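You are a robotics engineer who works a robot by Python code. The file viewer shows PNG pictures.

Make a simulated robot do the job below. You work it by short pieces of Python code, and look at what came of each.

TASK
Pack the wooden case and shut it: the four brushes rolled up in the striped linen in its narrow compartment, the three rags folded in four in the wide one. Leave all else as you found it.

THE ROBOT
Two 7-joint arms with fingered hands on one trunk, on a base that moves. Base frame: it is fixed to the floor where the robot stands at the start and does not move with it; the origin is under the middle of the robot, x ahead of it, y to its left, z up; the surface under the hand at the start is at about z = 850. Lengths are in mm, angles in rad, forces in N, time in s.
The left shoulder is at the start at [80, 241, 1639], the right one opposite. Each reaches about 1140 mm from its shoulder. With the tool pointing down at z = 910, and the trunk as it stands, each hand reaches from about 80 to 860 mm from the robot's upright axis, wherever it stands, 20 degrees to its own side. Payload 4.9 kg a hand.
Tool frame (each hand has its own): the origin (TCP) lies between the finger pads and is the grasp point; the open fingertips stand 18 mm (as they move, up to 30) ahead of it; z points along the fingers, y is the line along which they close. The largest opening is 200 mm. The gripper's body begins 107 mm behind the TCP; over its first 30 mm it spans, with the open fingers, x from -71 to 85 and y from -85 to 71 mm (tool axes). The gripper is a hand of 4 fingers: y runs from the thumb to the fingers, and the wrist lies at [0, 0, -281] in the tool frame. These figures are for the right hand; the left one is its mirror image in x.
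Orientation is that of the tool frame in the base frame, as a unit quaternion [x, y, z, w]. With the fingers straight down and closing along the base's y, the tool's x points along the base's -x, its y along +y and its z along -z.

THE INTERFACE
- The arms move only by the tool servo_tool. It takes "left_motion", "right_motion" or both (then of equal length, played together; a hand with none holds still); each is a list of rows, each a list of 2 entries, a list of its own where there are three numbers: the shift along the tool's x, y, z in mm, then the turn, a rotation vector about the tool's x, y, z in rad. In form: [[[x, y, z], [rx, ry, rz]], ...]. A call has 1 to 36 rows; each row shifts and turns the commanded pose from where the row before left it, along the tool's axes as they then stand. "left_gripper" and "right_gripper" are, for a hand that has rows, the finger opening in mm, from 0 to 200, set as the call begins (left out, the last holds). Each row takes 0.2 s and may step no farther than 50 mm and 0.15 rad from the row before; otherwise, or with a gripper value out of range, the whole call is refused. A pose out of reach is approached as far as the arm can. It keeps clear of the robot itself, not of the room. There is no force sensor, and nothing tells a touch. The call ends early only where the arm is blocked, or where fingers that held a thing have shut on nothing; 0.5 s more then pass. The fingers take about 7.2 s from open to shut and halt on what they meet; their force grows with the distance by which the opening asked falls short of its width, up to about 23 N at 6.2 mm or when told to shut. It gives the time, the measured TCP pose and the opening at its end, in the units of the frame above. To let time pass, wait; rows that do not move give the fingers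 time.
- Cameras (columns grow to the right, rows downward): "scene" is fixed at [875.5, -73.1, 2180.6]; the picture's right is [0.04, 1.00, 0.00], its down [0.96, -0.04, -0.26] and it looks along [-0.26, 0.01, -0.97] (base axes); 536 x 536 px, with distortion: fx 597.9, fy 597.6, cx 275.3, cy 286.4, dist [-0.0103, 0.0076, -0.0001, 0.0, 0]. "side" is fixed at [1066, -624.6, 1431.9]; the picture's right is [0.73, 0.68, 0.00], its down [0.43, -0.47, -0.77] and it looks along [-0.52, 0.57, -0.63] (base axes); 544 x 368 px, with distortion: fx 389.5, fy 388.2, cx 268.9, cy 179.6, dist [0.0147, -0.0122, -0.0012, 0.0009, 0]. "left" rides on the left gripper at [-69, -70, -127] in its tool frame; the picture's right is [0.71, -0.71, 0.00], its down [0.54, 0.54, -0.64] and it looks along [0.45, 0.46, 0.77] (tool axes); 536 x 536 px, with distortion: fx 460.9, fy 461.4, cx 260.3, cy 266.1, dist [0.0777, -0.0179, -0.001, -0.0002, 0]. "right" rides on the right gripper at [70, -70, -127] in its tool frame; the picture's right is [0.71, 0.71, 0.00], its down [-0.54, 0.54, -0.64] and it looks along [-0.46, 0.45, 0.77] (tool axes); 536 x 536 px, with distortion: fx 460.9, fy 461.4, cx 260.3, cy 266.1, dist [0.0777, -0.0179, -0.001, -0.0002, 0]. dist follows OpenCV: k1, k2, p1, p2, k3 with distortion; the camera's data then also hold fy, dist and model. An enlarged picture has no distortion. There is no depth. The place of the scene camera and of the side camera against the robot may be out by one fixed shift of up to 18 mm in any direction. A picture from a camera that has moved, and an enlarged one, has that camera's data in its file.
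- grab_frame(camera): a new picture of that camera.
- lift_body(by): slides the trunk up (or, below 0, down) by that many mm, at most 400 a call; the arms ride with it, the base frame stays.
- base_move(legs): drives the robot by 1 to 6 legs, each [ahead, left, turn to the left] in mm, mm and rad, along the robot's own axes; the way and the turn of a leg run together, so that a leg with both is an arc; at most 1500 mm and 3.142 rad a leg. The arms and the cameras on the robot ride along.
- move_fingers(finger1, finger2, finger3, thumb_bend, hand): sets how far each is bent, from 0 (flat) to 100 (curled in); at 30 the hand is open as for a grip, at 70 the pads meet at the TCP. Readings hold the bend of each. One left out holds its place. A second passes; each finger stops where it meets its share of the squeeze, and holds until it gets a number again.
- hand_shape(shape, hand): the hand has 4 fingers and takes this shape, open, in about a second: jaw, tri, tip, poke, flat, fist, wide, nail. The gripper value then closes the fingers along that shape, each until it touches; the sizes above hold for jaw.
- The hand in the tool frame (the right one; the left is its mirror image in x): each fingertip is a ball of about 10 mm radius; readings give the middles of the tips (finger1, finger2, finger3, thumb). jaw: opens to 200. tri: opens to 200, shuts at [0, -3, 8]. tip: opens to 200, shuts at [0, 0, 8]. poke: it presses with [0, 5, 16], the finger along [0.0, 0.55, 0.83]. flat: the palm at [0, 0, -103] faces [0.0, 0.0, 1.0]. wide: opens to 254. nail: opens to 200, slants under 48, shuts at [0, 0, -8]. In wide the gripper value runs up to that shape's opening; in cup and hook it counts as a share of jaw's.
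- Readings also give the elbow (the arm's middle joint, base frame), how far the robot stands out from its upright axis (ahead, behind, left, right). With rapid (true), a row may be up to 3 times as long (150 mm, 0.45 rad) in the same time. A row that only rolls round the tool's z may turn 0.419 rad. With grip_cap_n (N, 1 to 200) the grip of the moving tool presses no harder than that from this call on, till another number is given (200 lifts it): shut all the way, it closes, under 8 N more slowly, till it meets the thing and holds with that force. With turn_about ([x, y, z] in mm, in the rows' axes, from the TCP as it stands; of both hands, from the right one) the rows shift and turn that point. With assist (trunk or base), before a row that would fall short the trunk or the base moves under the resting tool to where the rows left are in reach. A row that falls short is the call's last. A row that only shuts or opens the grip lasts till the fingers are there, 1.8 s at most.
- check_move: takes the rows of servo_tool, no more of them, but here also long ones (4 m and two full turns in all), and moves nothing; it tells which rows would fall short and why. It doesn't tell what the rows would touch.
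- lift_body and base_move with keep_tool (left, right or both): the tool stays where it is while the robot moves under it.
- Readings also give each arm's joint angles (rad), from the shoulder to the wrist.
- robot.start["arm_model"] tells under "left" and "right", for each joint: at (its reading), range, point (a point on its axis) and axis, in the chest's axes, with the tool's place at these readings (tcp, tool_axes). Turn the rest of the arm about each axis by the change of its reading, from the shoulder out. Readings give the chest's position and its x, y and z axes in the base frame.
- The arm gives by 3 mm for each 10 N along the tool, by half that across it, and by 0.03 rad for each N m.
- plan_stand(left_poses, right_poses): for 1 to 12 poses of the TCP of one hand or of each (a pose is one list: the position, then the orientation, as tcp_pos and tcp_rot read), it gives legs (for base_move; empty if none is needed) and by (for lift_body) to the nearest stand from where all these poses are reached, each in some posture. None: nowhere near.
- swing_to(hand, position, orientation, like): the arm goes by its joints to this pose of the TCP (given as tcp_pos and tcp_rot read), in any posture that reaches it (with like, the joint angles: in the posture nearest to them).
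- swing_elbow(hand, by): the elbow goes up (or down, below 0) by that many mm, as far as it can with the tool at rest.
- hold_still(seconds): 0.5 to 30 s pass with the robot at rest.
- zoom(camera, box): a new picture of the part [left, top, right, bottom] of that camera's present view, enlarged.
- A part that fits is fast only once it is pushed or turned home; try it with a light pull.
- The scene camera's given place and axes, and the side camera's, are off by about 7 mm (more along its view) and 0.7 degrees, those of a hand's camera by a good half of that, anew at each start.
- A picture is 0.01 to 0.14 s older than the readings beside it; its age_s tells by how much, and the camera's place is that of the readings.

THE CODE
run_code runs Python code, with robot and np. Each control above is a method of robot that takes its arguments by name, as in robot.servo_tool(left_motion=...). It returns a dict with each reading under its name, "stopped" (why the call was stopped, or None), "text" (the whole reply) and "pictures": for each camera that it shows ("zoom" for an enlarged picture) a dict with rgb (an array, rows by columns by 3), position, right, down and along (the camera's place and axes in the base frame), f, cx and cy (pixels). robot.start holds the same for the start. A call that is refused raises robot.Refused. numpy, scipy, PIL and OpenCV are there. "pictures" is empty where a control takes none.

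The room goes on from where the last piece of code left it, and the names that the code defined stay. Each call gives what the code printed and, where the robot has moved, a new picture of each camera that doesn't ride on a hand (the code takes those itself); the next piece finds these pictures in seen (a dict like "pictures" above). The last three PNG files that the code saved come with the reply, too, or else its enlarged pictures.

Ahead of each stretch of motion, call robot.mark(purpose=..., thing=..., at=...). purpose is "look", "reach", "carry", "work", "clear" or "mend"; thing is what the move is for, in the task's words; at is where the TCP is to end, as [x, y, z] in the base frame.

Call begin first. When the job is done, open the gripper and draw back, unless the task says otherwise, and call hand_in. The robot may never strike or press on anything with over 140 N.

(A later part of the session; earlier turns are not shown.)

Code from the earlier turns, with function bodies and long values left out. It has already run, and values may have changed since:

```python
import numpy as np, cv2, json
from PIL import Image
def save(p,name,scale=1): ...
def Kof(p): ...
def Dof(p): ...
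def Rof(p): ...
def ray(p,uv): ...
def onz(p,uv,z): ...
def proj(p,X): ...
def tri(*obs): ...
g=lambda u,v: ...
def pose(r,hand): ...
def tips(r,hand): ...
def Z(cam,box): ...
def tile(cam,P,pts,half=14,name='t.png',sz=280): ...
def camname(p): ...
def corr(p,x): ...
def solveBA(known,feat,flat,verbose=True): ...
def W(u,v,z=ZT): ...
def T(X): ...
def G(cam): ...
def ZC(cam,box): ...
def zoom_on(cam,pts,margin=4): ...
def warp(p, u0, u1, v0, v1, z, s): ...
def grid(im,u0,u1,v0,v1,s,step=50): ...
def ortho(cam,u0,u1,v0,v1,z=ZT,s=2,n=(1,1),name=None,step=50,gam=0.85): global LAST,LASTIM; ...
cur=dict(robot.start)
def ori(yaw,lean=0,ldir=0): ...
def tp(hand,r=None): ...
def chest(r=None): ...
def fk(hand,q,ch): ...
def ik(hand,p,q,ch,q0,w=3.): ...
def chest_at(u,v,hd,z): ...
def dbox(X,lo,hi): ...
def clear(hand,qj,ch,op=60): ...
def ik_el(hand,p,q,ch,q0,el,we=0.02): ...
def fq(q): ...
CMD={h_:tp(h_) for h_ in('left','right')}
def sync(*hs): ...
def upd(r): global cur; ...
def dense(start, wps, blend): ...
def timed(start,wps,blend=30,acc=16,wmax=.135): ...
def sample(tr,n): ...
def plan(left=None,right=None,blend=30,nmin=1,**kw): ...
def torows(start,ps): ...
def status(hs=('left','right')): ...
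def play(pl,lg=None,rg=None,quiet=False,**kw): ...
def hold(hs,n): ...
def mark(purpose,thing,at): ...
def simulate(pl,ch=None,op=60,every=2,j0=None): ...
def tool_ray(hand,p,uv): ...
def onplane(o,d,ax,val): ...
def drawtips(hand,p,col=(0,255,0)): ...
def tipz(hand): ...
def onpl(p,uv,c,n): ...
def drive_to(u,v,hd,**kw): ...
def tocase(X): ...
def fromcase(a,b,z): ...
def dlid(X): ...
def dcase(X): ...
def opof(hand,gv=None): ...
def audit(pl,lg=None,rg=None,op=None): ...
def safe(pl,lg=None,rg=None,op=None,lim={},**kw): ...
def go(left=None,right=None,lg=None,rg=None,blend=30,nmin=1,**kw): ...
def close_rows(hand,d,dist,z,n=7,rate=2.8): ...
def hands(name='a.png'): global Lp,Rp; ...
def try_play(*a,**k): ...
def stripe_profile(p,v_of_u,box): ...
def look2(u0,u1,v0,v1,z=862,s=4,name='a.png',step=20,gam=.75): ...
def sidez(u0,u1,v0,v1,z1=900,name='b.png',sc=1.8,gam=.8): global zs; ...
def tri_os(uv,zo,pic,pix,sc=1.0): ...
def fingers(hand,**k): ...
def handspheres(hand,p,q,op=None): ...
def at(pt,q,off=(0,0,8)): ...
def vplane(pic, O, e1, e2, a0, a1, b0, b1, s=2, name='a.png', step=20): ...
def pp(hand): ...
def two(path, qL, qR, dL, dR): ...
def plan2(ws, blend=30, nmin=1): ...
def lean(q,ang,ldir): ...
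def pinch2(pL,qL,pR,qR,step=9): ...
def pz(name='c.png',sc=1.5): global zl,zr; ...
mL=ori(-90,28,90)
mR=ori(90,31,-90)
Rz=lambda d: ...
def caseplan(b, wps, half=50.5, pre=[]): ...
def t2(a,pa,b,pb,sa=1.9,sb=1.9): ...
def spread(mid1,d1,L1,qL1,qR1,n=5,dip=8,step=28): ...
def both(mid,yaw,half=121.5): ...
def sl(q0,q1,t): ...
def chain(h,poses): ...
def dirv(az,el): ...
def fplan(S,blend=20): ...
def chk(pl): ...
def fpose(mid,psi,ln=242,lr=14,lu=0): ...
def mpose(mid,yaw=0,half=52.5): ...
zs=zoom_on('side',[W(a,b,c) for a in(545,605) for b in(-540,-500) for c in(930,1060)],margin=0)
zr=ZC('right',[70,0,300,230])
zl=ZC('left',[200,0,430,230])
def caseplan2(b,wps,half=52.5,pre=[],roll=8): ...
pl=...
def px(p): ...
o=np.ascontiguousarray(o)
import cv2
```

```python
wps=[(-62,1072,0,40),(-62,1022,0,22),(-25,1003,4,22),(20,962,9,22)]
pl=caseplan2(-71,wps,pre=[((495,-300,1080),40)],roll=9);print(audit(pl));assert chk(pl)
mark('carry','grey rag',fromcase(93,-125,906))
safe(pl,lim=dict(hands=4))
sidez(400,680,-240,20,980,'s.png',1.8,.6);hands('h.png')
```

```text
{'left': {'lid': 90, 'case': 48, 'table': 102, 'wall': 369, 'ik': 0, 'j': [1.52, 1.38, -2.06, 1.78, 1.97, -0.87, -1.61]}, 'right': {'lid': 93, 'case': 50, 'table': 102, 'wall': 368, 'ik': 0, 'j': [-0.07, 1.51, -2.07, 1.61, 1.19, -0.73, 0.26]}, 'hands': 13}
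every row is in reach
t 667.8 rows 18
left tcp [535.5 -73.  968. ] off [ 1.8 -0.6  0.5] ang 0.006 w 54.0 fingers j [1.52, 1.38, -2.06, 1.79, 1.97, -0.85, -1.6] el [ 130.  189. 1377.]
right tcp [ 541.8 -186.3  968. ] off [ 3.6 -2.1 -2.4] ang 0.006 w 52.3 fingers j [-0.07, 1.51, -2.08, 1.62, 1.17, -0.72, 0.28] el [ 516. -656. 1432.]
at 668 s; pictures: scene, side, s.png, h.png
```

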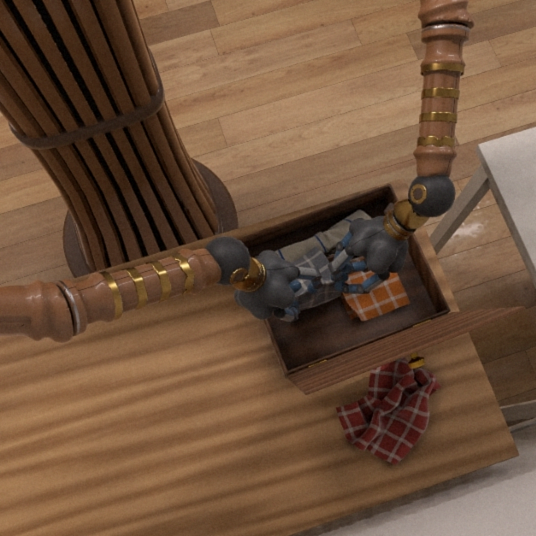

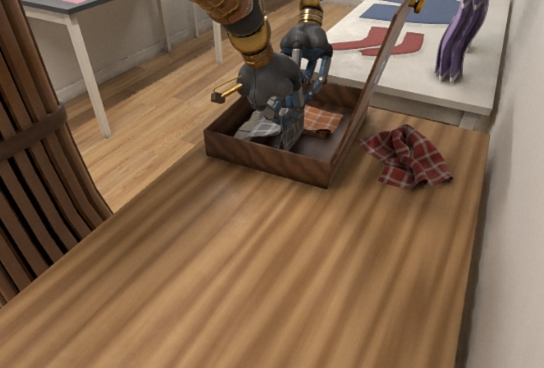

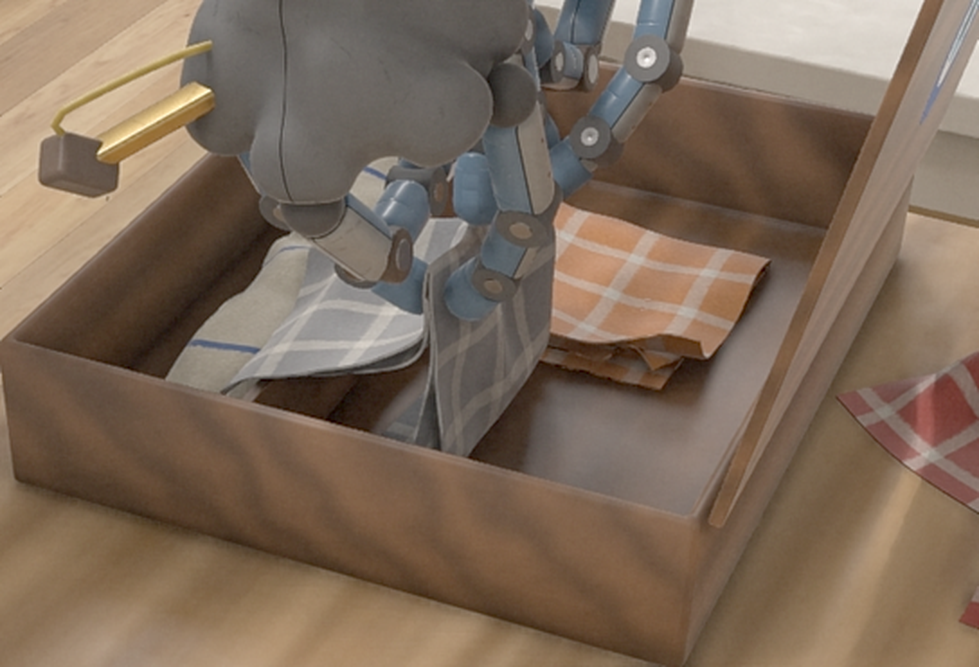

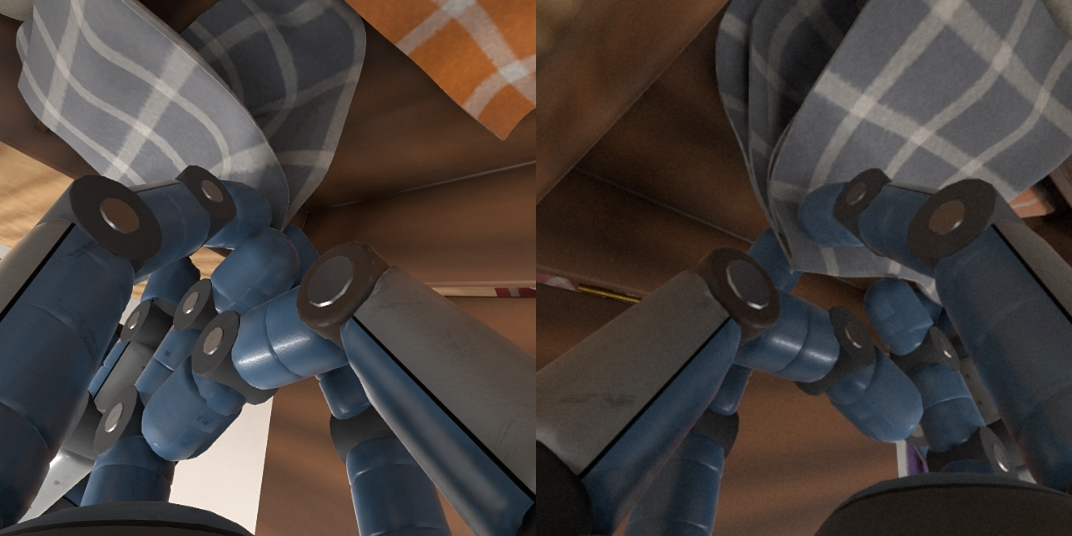

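```python
Lp=G('left');Rp=G('right')
zl=ZC('left',[150,0,400,250]);zr=ZC('right',[120,0,370,250])
save(np.hstack([(255*(z['rgb']/255.)**.5).astype(np.uint8) for z in (zl,zr)]),'pz.png',1.5)
zs=zoom_on('side',[fromcase(a,b,c) and None or W(*fromcase(a,b,c)) for a in(-50,60) for b in(-150,-60) for c in(858,930)] if False else [W(*fromcase(a,b,c)) for a in(-50,60) for b in(-150,-60) for c in(858,930)],margin=0);save((255*(zs['rgb']/255.)**.5).astype(np.uint8),'s.png',1.7)
ortho('scene',430,640,-230,-20,z=870,s=4,name='o.png',step=50,gam=.5)
```

```text
at 668 s; pictures: pz.png, s.png, o.png
```

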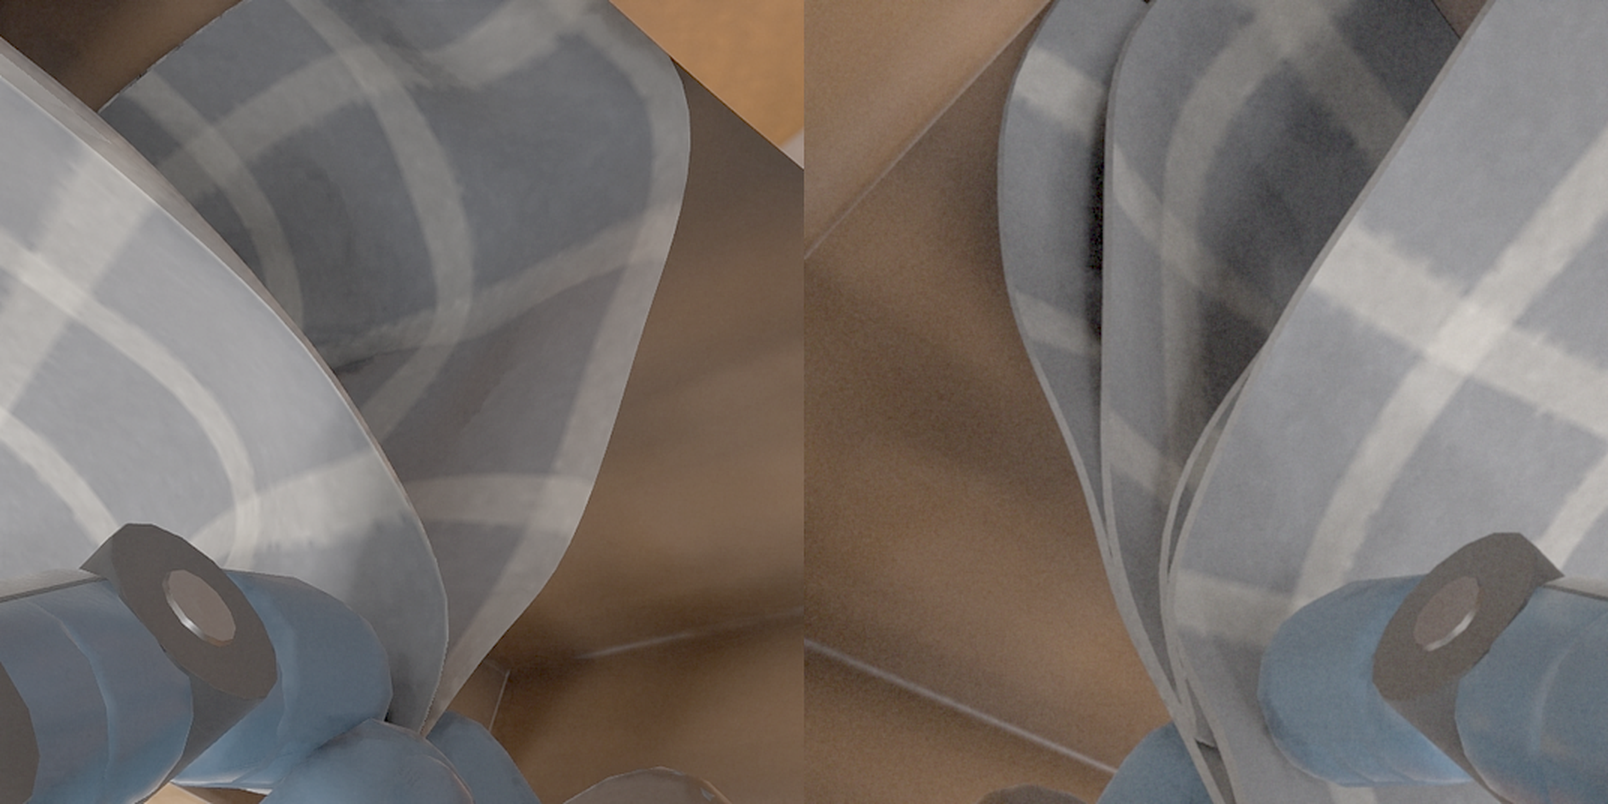

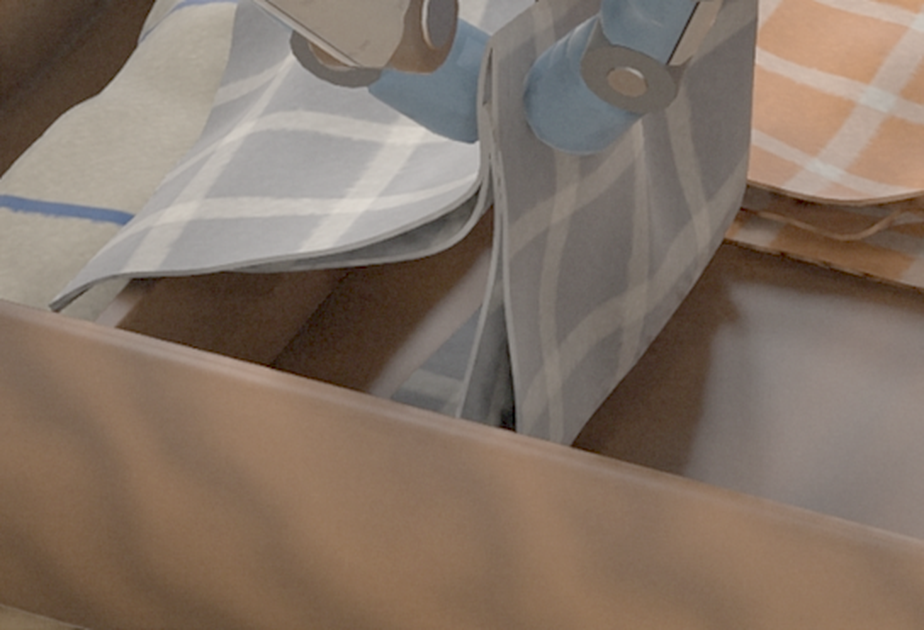

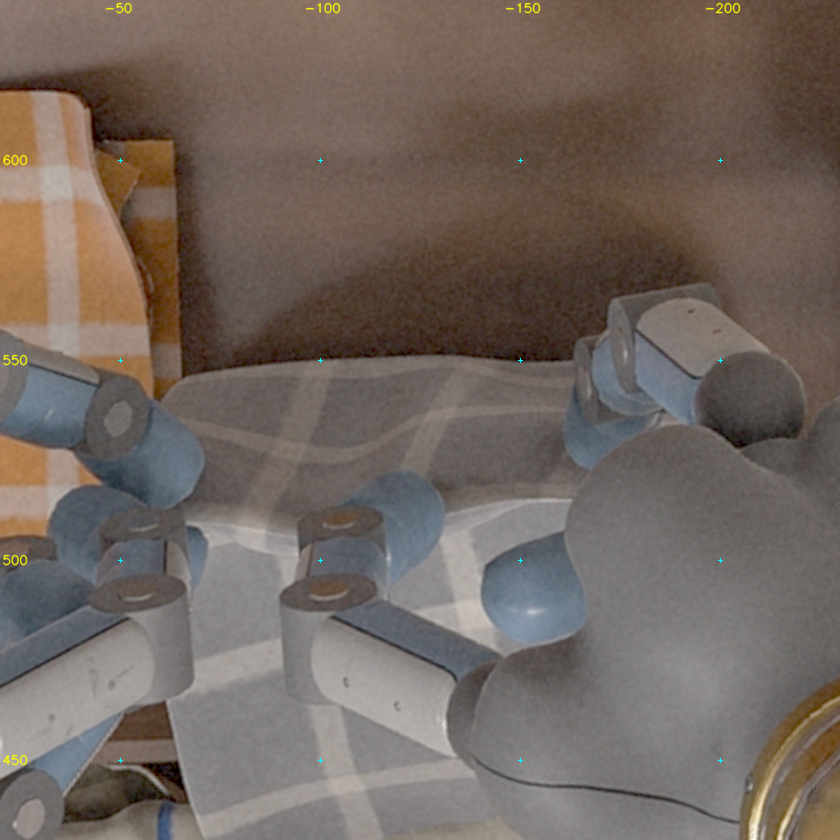

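```python
pl=caseplan2(-71,[(60,922,14,20),(93,899,19,14)],roll=9);print(audit(pl))
safe(pl,lim=dict(hands=4))
zs=zoom_on('side',[W(*fromcase(a,b,c)) for a in(-70,160) for b in(-160,20) for c in(858,950)],margin=0);save((255*(zs['rgb']/255.)**.55).astype(np.uint8),'s.png',1.8);hands('h.png')
```

```text
{'left': {'lid': 16, 'case': 24, 'table': 37, 'wall': 349, 'ik': 0, 'j': [1.44, 1.21, -2.03, 1.57, 1.93, -0.77, -1.81]}, 'right': {'lid': 19, 'case': 8, 'table': 37, 'wall': 345, 'ik': 0, 'j': [-0.11, 1.41, -2.14, 1.42, 0.94, -0.65, 0.31]}, 'hands': 18}
t 670.1 rows 7
left tcp [606.9 -69.8 904.3] off [ 1.2 -0.3  0. ] ang 0.003 w 53.5 fingers j [1.45, 1.21, -2.03, 1.57, 1.93, -0.78, -1.81] el [ 158.  162. 1305.]
right tcp [ 613.7 -183.8  904.3] off [ 3.6 -2.6 -2.8] ang 0.009 w 52.5 fingers j [-0.12, 1.41, -2.14, 1.42, 0.94, -0.66, 0.32] el [ 506. -638. 1385.]
at 670 s; pictures: scene, side, s.png, h.png
```

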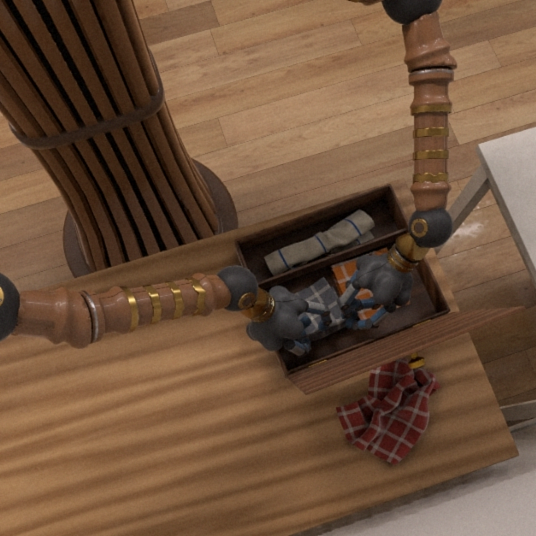

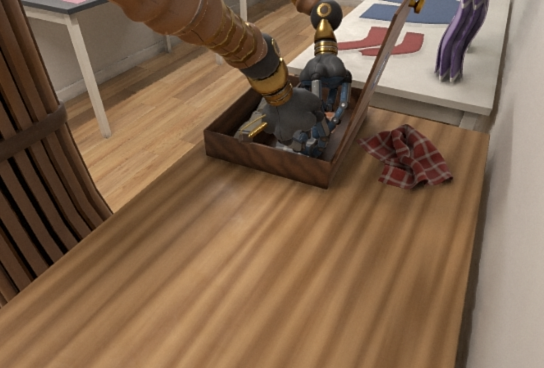

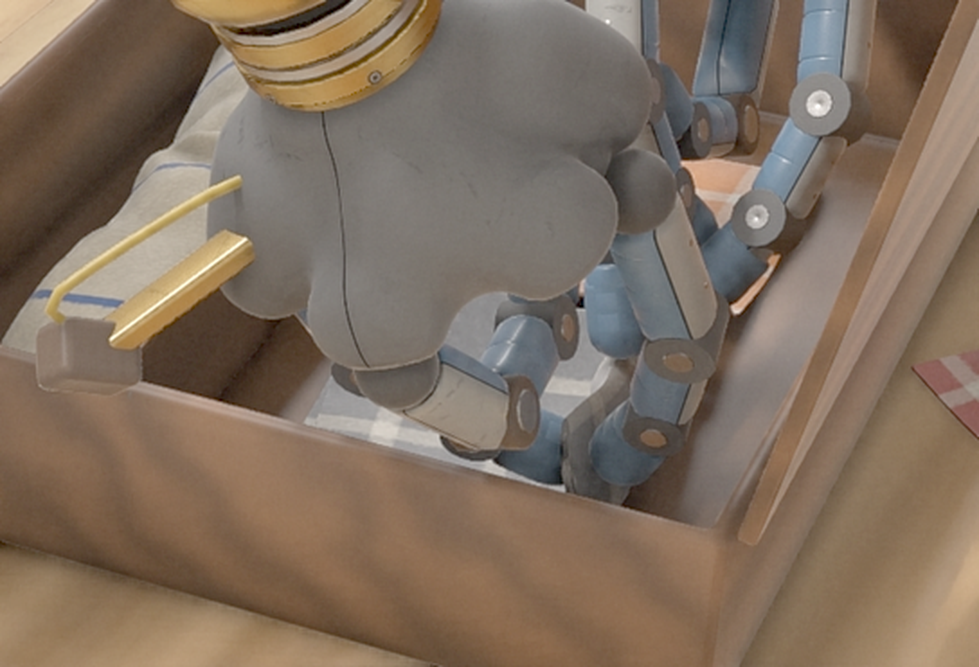

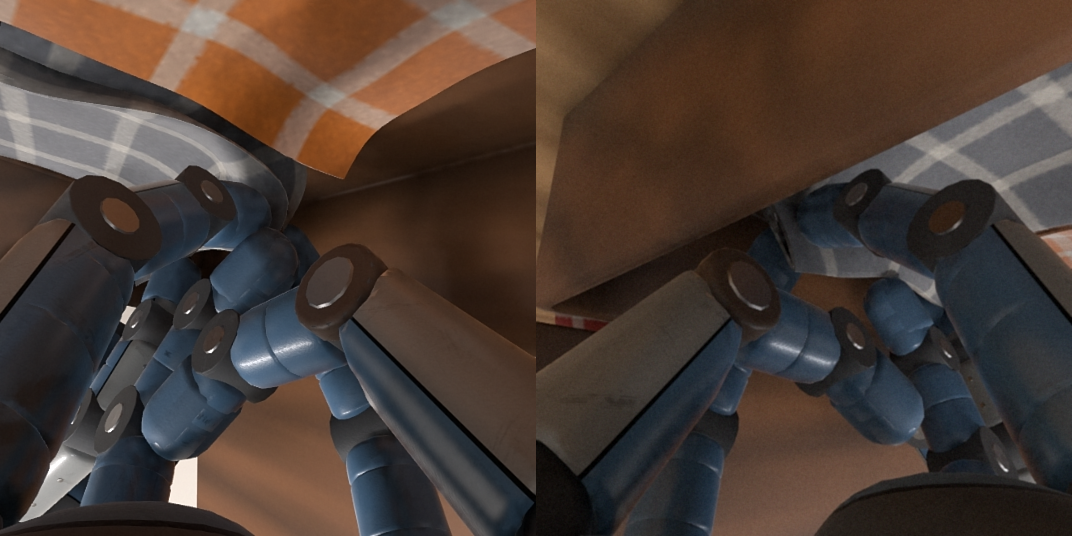

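```python
mark('clear','grey rag',fromcase(97,-125,970))
fingers('left',finger1=70,finger3=66);fingers('right',finger1=70,finger3=66)
pl=caseplan2(-71,[(97,930,19,12),(100,975,19,22)],roll=9);print(audit(pl))
safe(pl,lim=dict(hands=4))
zs=zoom_on('side',[W(*fromcase(a,b,c)) for a in(-70,160) for b in(-160,20) for c in(858,950)],margin=0);save((255*(zs['rgb']/255.)**.55).astype(np.uint8),'s.png',1.8);hands('h.png')
```

```text
left 671.0 [[-9.7, 0.2, 8.3], [0.6, -2.3, -10.6], [18.9, -0.1, 8.5], [0.2, 32.6, -52.9]] [70.0, 79.0, 66.0, 100.0] None
right 672.3 [[10.2, -0.3, 8.4], [-0.2, 49.2, 7.8], [-20.7, 0.7, 8.1], [0.3, 34.8, -47.9]] [70.0, 54.0, 66.0, 100.0] None
{'left': {'lid': 13, 'case': 18, 'table': 45, 'wall': 338, 'ik': 0, 'j': [1.46, 1.32, -1.97, 1.68, 1.95, -0.8, -1.7]}, 'right': {'lid': 17, 'case': 17, 'table': 46, 'wall': 333, 'ik': 0, 'j': [-0.08, 1.53, -2.1, 1.53, 1.05, -0.7, 0.28]}, 'hands': 18}
t 674.0 rows 6
left tcp [613.9 -70.1 980.7] off [ 1.2 -1.   0.4] ang 0.006 w 55.9 fingers j [1.46, 1.33, -1.98, 1.7, 1.96, -0.79, -1.71] el [ 157.  180. 1357.]
right tcp [ 620.5 -182.7  980.6] off [ 3.4 -1.8 -2.5] ang 0.010 w 52.9 fingers j [-0.09, 1.53, -2.11, 1.53, 1.05, -0.71, 0.3] el [ 516. -649. 1442.]
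at 674 s; pictures: scene, side, s.png, h.png
```

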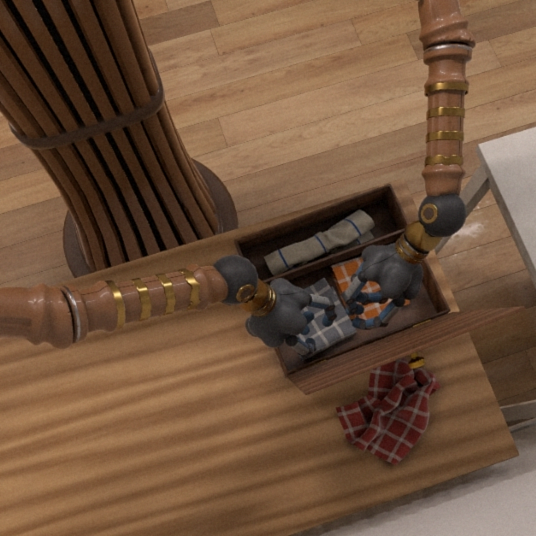

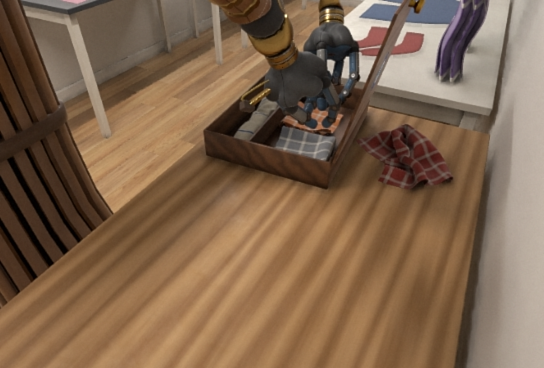

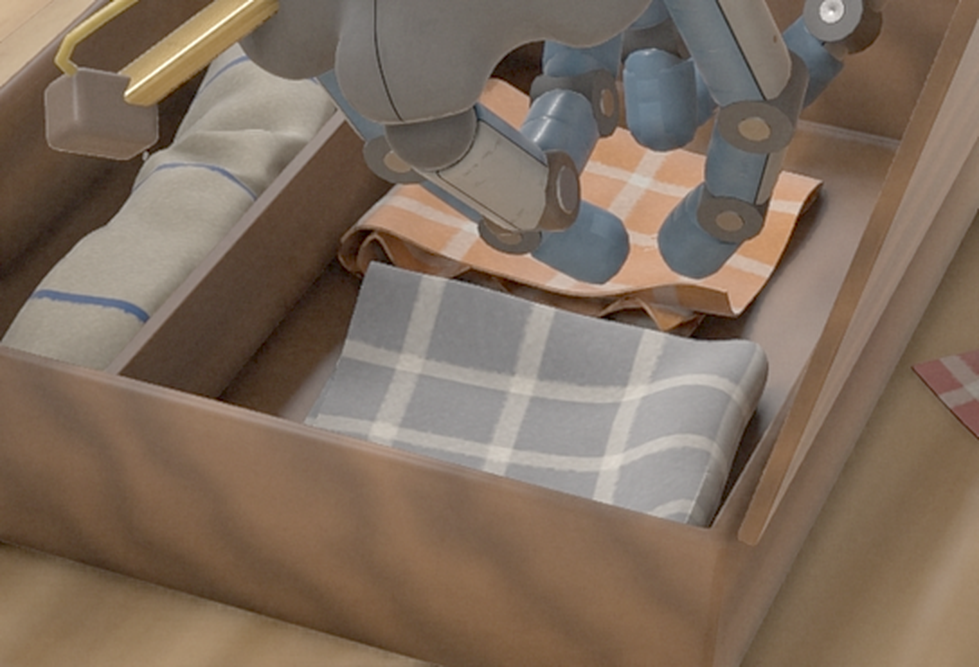

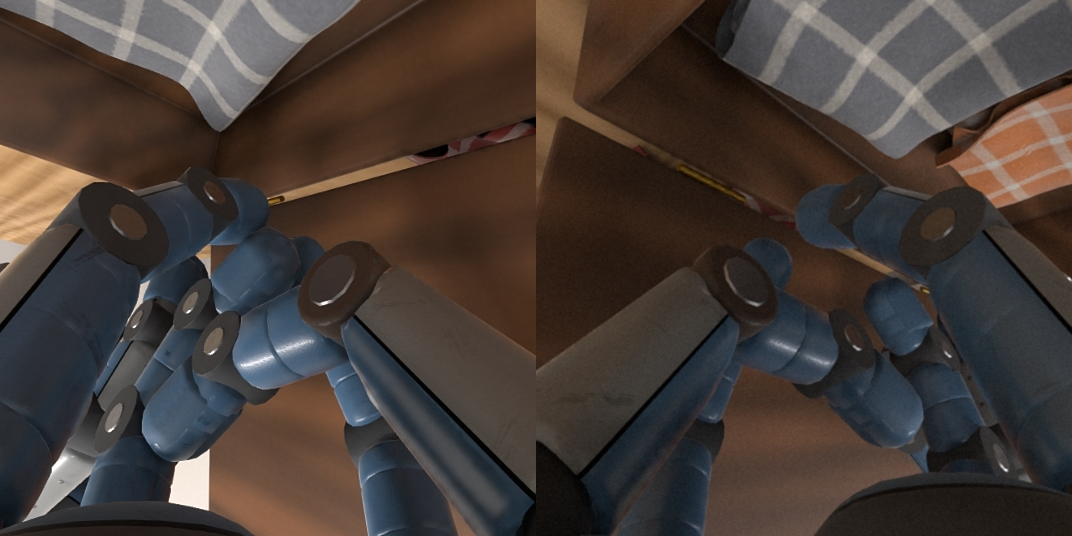

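```python
ortho('scene',660,960,-210,110,z=853,s=3,name='o.png',step=20,gam=.55)
sidez(700,950,-190,90,900,'s.png',1.9,.55)
```

```text
at 674 s; pictures: o.png, s.png
```

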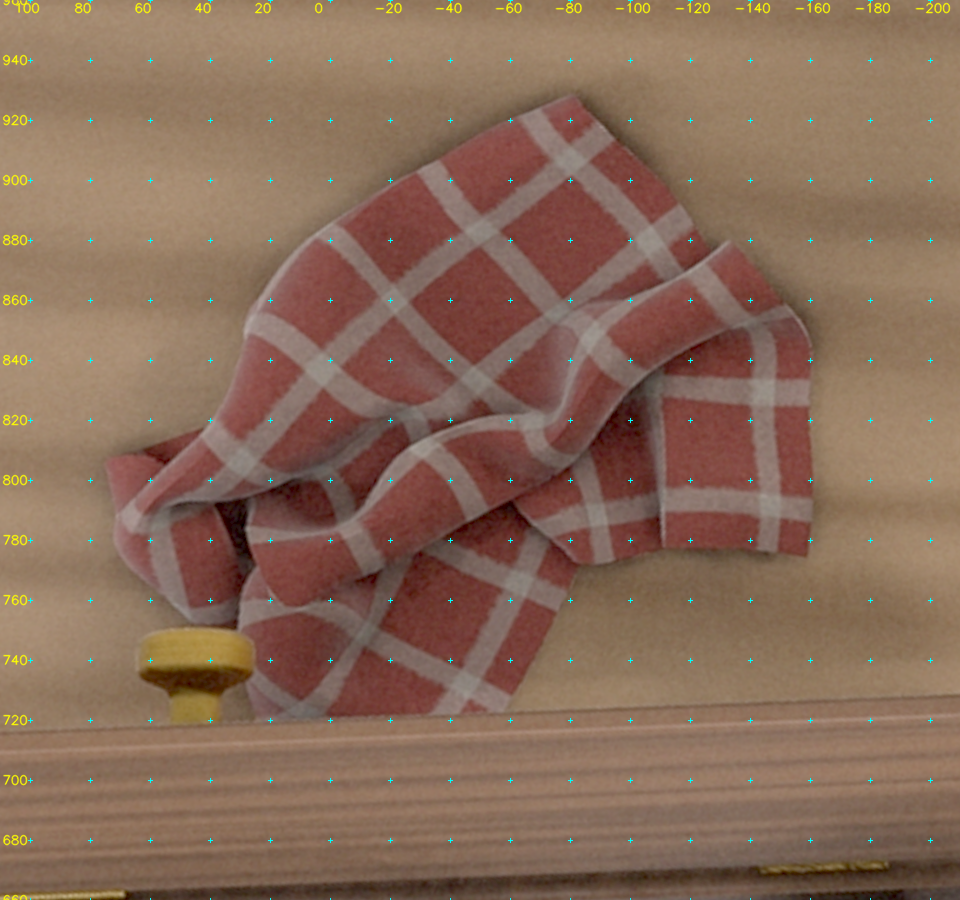

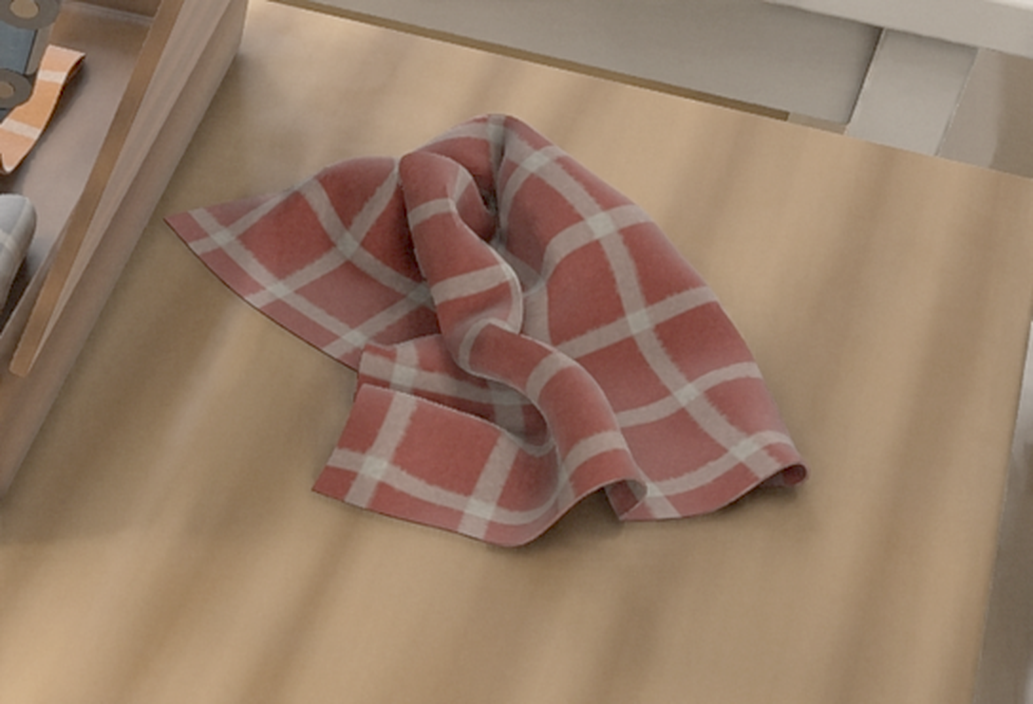

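```python
def chest_if(dv=0,turn=0,dz=0):
    c,C=chest();b=T([*cur['robot x, y, heading'][:2],0]);Rm=Rz(turn).as_matrix()
    return np.array([b[0],b[1]+dv,0])+Rm@(c-[b[0],b[1],0])+[0,0,dz],Rm@C
def clear(h,p,q,ch,q0):
    qj,e=ik(h,p,q,ch,q0)
    for _ in range(3): qj,e=ik(h,p,q,ch,qj)
    pts=fk(h,qj,ch)[2];X,r=handspheres(h,np.array(p,float),q);Xa=np.vstack([X,np.linspace(pts[3],pts[5],12)]);ra=np.r_[r,[52]+[42]*11]
    F=X[5:];zt=(Xa[:,2]-ra-851);zt[[5,13]]=99
    return dict(e=round(e),lid=round((dlid(Xa)-ra).min()),case=round((dcase(Xa)-ra).min()),tab=round(zt.min()),j=fq(qj))
q0j=np.array([0.3,1.3,-2.1,1.3,1.4,-0.6,-0.6])
for st in(dict(turn=30),dict(turn=20),dict(dz=-200),dict(dv=150,dz=-100)):
    print(st)
    for yaw,ln in((90,35),(90,45),(80,40),(70,40),(70,48)):
        q=ori(yaw,ln,yaw+180);print('  ',yaw,ln,clear('right',at((815,-143,861),q),q,chest_if(**st),q0j))
```

```text
{'turn': 30}
   90 35 {'e': 0, 'lid': 38, 'case': 52, 'tab': 11, 'j': [0.52, 1.1, -1.74, 0.9, 1.8, -0.69, -0.89]}
   90 45 {'e': 0, 'lid': 41, 'case': 57, 'tab': 9, 'j': [0.59, 0.99, -1.6, 0.89, 1.87, -0.67, -1.13]}
   80 40 {'e': 0, 'lid': 20, 'case': 27, 'tab': 10, 'j': [0.6, 1.11, -1.84, 1.05, 1.69, -0.48, -0.6]}
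   70 40 {'e': 0, 'lid': -7, 'case': 0, 'tab': 10, 'j': [0.62, 1.14, -1.92, 1.15, 1.3, -0.4, -0.03]}
   70 48 {'e': 0, 'lid': 6, 'case': 1, 'tab': 9, 'j': [0.51, 1.33, -2.34, 1.17, 1.97, 0.07, -0.31]}
{'turn': 20}
   90 35 {'e': 0, 'lid': 38, 'case': 52, 'tab': 11, 'j': [0.15, 1.09, -1.59, 0.57, 1.9, -0.77, -1.09]}
   90 45 {'e': 0, 'lid': 41, 'case': 57, 'tab': 9, 'j': [0.21, 1.0, -1.45, 0.57, 1.99, -0.75, -1.31]}
   80 40 {'e': 0, 'lid': 20, 'case': 27, 'tab': 10, 'j': [0.29, 1.07, -1.68, 0.81, 1.79, -0.56, -0.79]}
   70 40 {'e': 0, 'lid': -7, 'case': 0, 'tab': 10, 'j': [0.31, 1.14, -1.88, 0.94, 1.58, -0.39, -0.28]}
   70 48 {'e': 0, 'lid': 6, 'case': 1, 'tab': 9, 'j': [0.38, 1.06, -1.82, 0.97, 1.62, -0.28, -0.44]}
{'dz': -200}
   90 35 {'e': 1, 'lid': 38, 'case': 52, 'tab': 11, 'j': [-0.41, 1.35, -1.48, 0.19, 2.02, -1.06, -1.17]}
   90 45 {'e': 0, 'lid': 41, 'case': 57, 'tab': 9, 'j': [-0.23, 1.28, -1.43, 0.48, 2.04, -0.93, -1.17]}
   80 40 {'e': 0, 'lid': 20, 'case': 27, 'tab': 10, 'j': [-0.14, 1.33, -1.6, 0.73, 1.88, -0.79, -0.73]}
   70 40 {'e': 0, 'lid': -7, 'case': 0, 'tab': 10, 'j': [-0.09, 1.37, -1.73, 0.9, 1.73, -0.65, -0.33]}
   70 48 {'e': 0, 'lid': 6, 'case': 1, 'tab': 9, 'j': [-0.02, 1.32, -1.71, 0.99, 1.71, -0.5, -0.36]}
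{'dv': 150, 'dz': -100}
   90 35 {'e': 0, 'lid': 38, 'case': 52, 'tab': 11, 'j': [0.04, 1.21, -1.6, 0.73, 1.92, -0.93, -1.1]}
   90 45 {'e': 0, 'lid': 41, 'case': 57, 'tab': 9, 'j': [0.09, 1.13, -1.49, 0.72, 1.99, -0.91, -1.28]}
   80 40 {'e': 0, 'lid': 20, 'case': 27, 'tab': 10, 'j': [0.15, 1.19, -1.66, 0.94, 1.84, -0.73, -0.86]}
   70 40 {'e': 0, 'lid': -7, 'case': 0, 'tab': 10, 'j': [0.2, 1.24, -1.79, 1.08, 1.69, -0.57, -0.47]}
   70 48 {'e': 0, 'lid': 6, 'case': 1, 'tab': 9, 'j': [0.26, 1.15, -1.72, 1.11, 1.72, -0.49, -0.62]}
at 674 s; pictures: none, as the robot has not moved
```

```python
rR=ori(90,35,-90);sbL=ori(-90,45,90)
q0,q1=CMD['left'][1],CMD['right'][1]
L=[(at(fromcase(60,-18,1020),q0),q0,35),(at((470,-200,1060),sbL),sbL,40)]
R=[(at(fromcase(60,-150,1015),q1),q1,35),(at((600,-350,990),sl(q1,rR,.6)),sl(q1,rR,.6),42),(at((720,-385,950),rR),rR,42),(at((785,-340,925),rR),rR,35)]
pl=plan(left=L,right=R);print(audit(pl),len(pl['left']));assert chk(pl)
mark('reach','red rag',(815,-150,900))
safe(pl)
drive_to(-8,-479,22,keep_tool='right')
print(audit(hold(['left','right'],1)))
```

```text
{'left': {'lid': 27, 'case': 65, 'table': 116, 'wall': 343, 'ik': 0, 'j': [1.5, 1.48, -2.03, 2.07, 2.08, -0.87, -1.37]}, 'right': {'lid': 35, 'case': 71, 'table': 65, 'wall': 149, 'ik': 0, 'j': [0.18, 1.22, -1.79, 0.93, 1.99, -0.81, -1.08]}, 'hands': 25} 13
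every row is in reach
t 677.9 rows 13
left tcp [ 471.  -195.4 1065.5] off [ 1.  -1.  -0.2] ang 0.002 w 55.9 fingers j [1.51, 1.48, -2.04, 2.08, 2.08, -0.87, -1.37] el [ 136.  197. 1423.]
right tcp [ 787.7 -347.1  929.8] off [ 2.7 -2.5 -1.8] ang 0.008 w 51.7 fingers j [0.19, 1.25, -1.84, 0.95, 2.02, -0.77, -1.06] el [ 496. -762. 1329.]
leg [ 0.  -0.1] 0.38025503273185135
None base [  -8.5 -480.6    0. ] 22.044397596686665 t 682.1
left tcp [ 330.3  -40.  1065.5] off [0. 0. 0.] ang 0.000 w 55.6 fingers j [1.51, 1.48, -2.03, 2.08, 2.08, -0.88, -1.38] el [-128.  201. 1422.]
right tcp [ 786.7 -347.9  930.3] off [0. 0. 0.] ang 0.000 w 52.9 fingers j [0.77, 1.35, -2.03, 1.37, 1.92, -0.59, -0.84] el [ 572. -808. 1362.]
{'left': {'lid': 308, 'case': 128, 'table': 199, 'wall': 620, 'ik': 0, 'j': [1.5, 1.48, -2.03, 2.07, 2.08, -0.88, -1.37]}, 'right': {'lid': 89, 'case': 114, 'table': 64, 'wall': 147, 'ik': 0, 'j': [0.77, 1.33, -2.02, 1.35, 1.93, -0.61, -0.86]}, 'hands': 490}
at 682 s; pictures: scene, side
```

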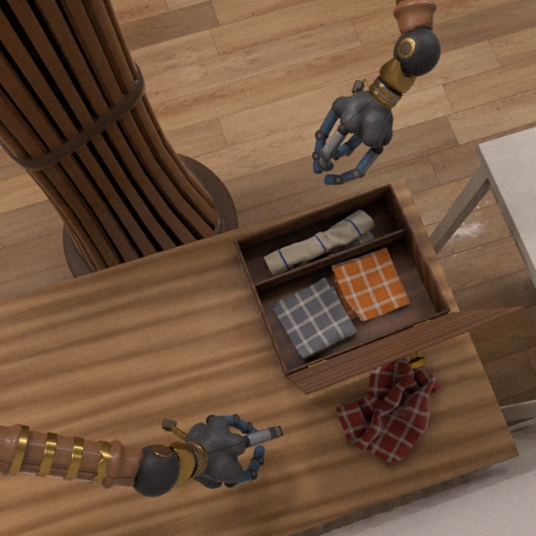

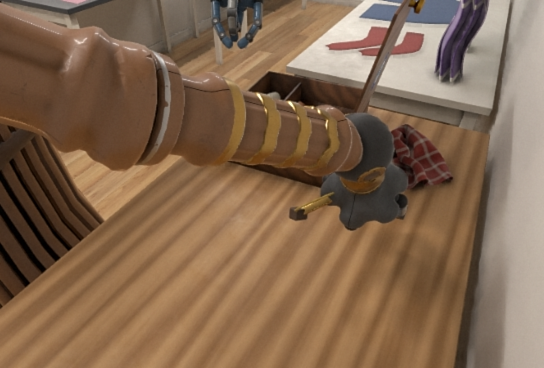

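```python
ortho('scene',340,700,-270,150,z=868,s=2.4,name='o1.png',step=50,gam=.55)
pR=np.array([814,-144,862.5])
pl=plan(right=[(at((808,-230,915),rR),rR,35),(at(pR+[-2,-3,32],rR),rR,22)]);print(audit(pl));assert chk(pl)
mark('reach','red rag',at(pR,rR))
safe(pl)
fingers('right',finger1=63,finger3=63)
Rp=G('right');save((255*(Rp['rgb']/255.)**.6).astype(np.uint8),'r.png',1.6)
ortho(Rp,750,880,-190,-80,z=853,s=6,step=10,gam=.55,name='o.png');print(tipz('right'))
```

```text
{'right': {'lid': 26, 'case': 62, 'table': 34, 'wall': 122, 'ik': 0, 'j': [0.28, 1.21, -1.84, 0.79, 2.04, -0.68, -0.96]}, 'hands': 415}
every row is in reach
t 684.4 rows 9
right tcp [ 812.7 -151.2  900.9] off [ 0.7  0.4 -0.2] ang 0.004 w 52.7 fingers j [0.3, 1.22, -1.85, 0.83, 2.02, -0.67, -0.93] el [ 570. -603. 1314.]
right 685.7 [[26.8, -0.2, 8.9], [-0.2, 49.2, 7.8], [-26.9, 0.3, 7.7], [0.5, 34.4, -50.5]] [63.0, 54.0, 63.0, 100.0] None
[[ 786.  -146.1  893.6]
 [ 813.2 -106.4  923. ]
 [ 839.7 -146.5  894.9]
 [ 812.4 -152.1  962.1]]
at 686 s; pictures: scene, side, o1.png, r.png, o.png
```

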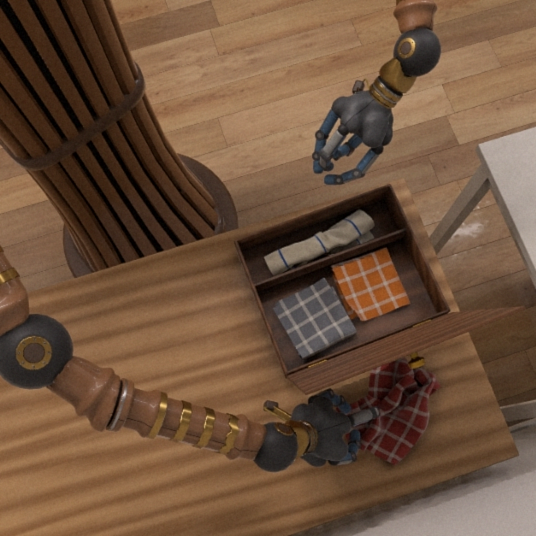

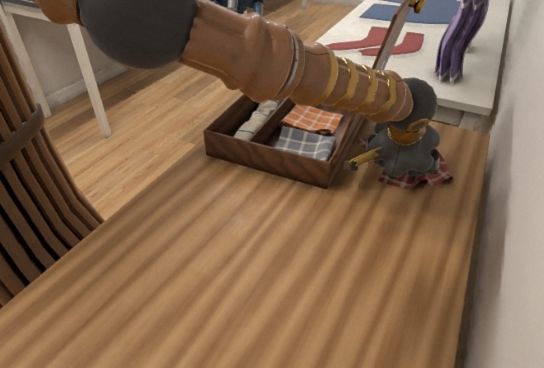

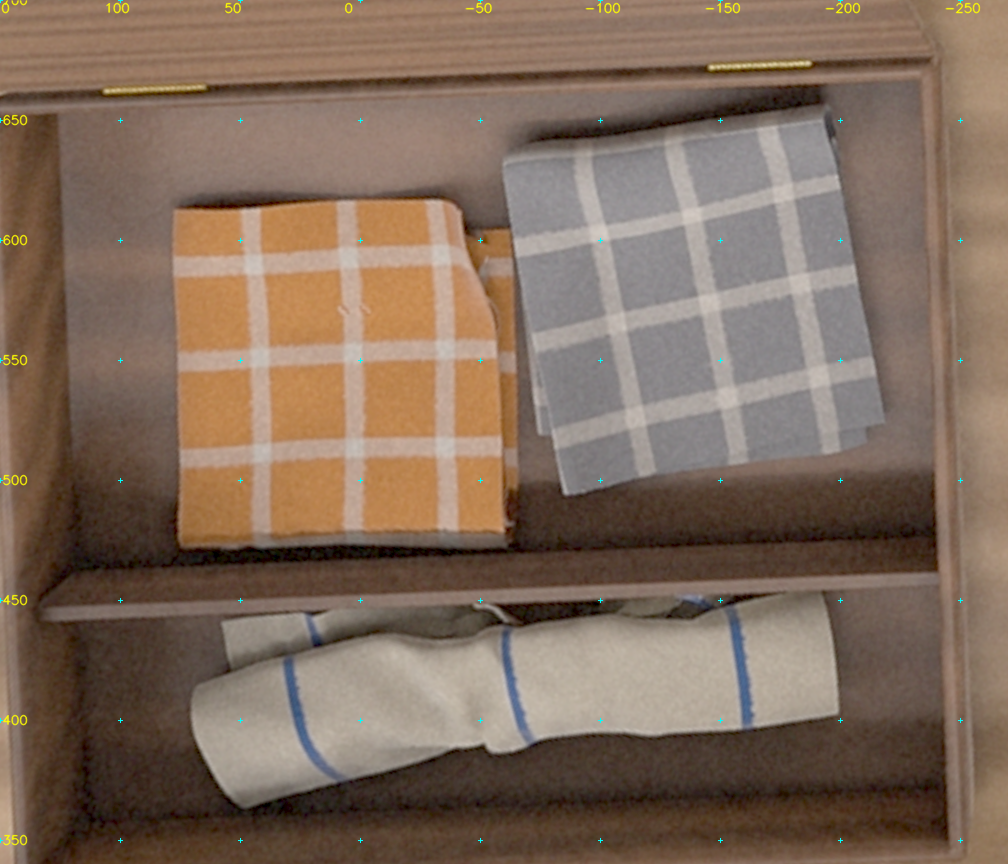

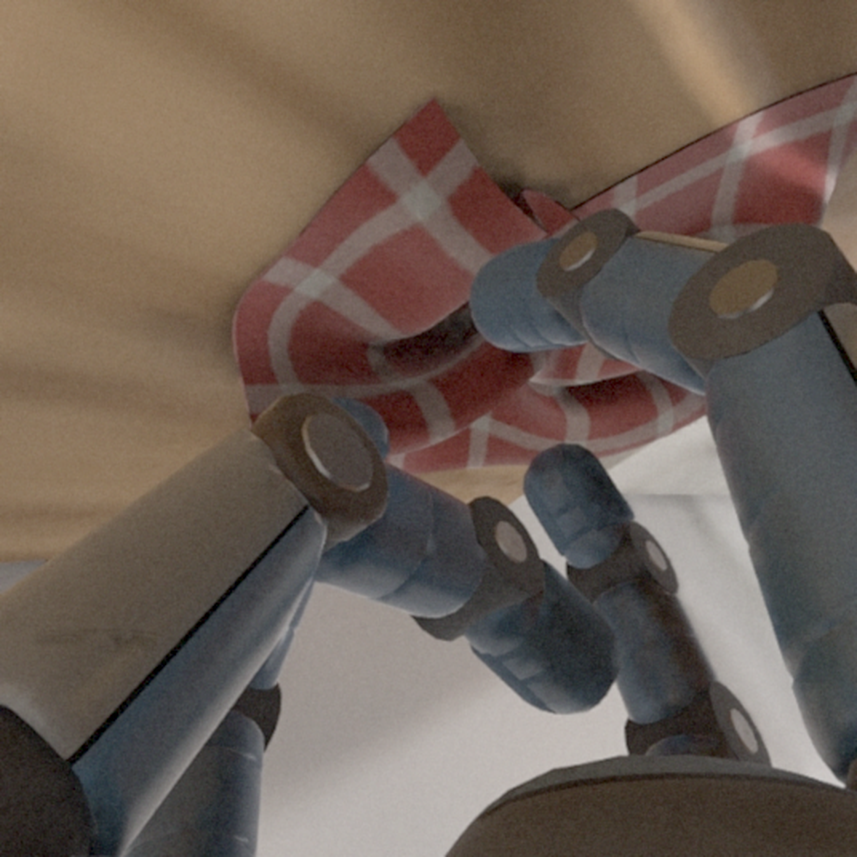

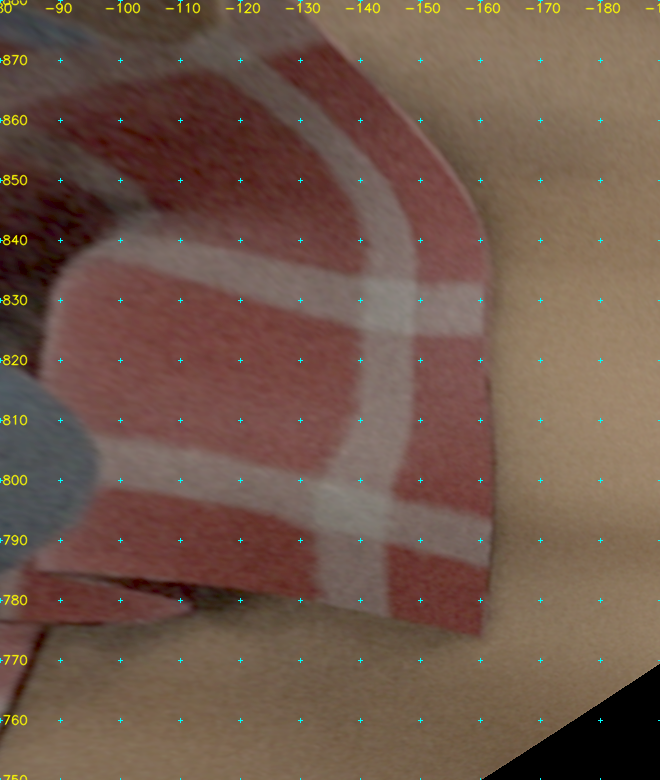

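```python
pR=np.array([813.5,-147.5,861.2])
go(right=[(at(pR,rR),rR,10)])
print(tipz('right')[[0,2]])
fingers('right',finger1=74,finger3=74)
t=tipz('right');print(np.linalg.norm(t[0]-t[2]),pp('right'))
zr=ZC('right',[140,100,390,350]);save((255*(zr['rgb']/255.)**.55).astype(np.uint8),'r.png',1.6)
```

```text
t 687.0 rows 4
right tcp [ 814.2 -151.9  868.5] off [0.7 0.2 0.7] ang 0.006 w 56.5 fingers j [0.24, 1.15, -1.79, 0.7, 2.03, -0.69, -1.03] el [ 554. -583. 1288.]
[[ 787.  -146.3  862.4]
 [ 840.9 -146.6  862.6]]
right 688.3 [[10.4, -1.9, 5.7], [-0.2, 49.2, 7.8], [-10.4, -2.1, 6.5], [0.2, 36.3, -48.7]] [71.0, 54.0, 70.0, 100.0] None
20.816339735890114 [ 815.6 -149.8  862.9]
at 688 s; pictures: scene, side, r.png
```

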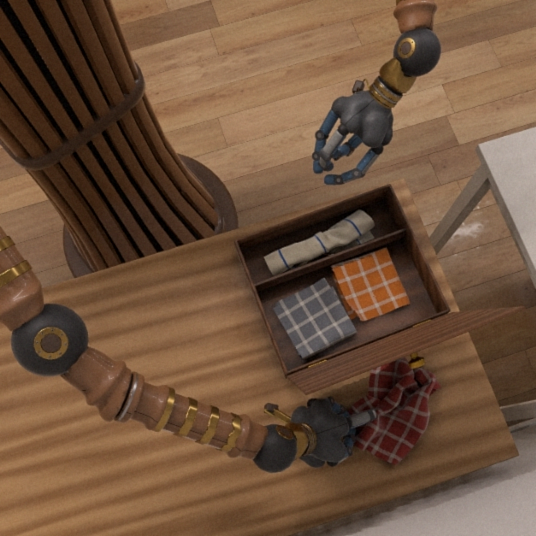

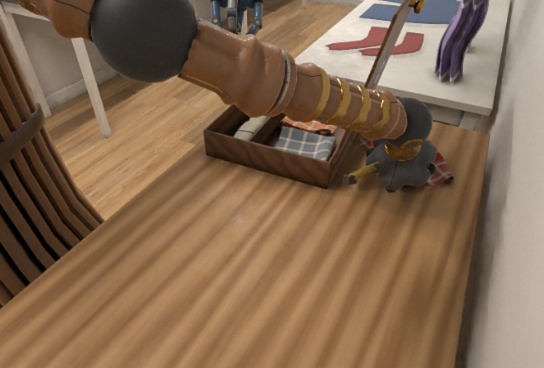

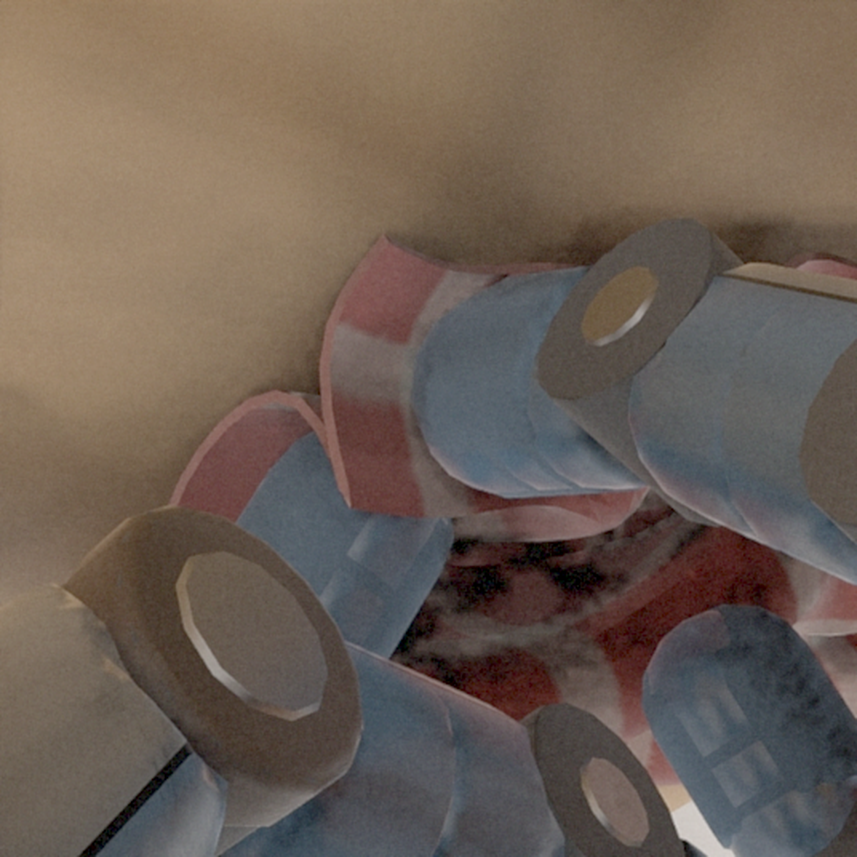

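```python
hR=ori(112,18,-68)
pl=plan(right=[(at((818,-175,885),rR),rR,18),(at((820,-290,925),rR),rR,38),(at((800,-430,1010),rR),rR,42),(at((710,-460,1160),sl(rR,hR,.6)),sl(rR,hR,.6),42),(at((595,-385,1235),hR),hR,40)]);print(audit(pl),len(pl['right']));assert chk(pl)
mark('carry','red rag',(585,-615,1240))
safe(pl)
t=tipz('right');print(np.linalg.norm(t[0]-t[2]))
drive_to(-8,-479,0)
```

```text
{'right': {'lid': 36, 'case': 62, 'table': 11, 'wall': 119, 'ik': 0, 'j': [0.92, 1.95, -1.77, 2.06, 2.01, -0.96, -0.6]}, 'hands': 375} 19
every row is in reach
t 692.9 rows 19
right tcp [ 595.7 -387.2 1242. ] off [-0.2  0.1 -0.6] ang 0.006 w 50.2 fingers j [0.92, 1.9, -1.72, 2.07, 1.96, -1.02, -0.55] el [ 544. -863. 1616.]
19.36233456998402
leg [0.7 1.5] -0.3825096857132351
None base [  -6.2 -483.6    0. ] -0.18636485438927786 t 695.1
left tcp [ 473.1 -196.5 1065.6] off [0. 0. 0.] ang 0.000 w 55.9 fingers j [1.51, 1.48, -2.03, 2.07, 2.08, -0.88, -1.38] el [ 140.  198. 1422.]
right tcp [ 589.1 -617.9 1242.1] off [0. 0. 0.] ang 0.000 w 50.4 fingers j [0.93, 1.89, -1.72, 2.07, 1.96, -1.02, -0.55] el [  362. -1040.  1616.]
at 695 s; pictures: scene, side
```

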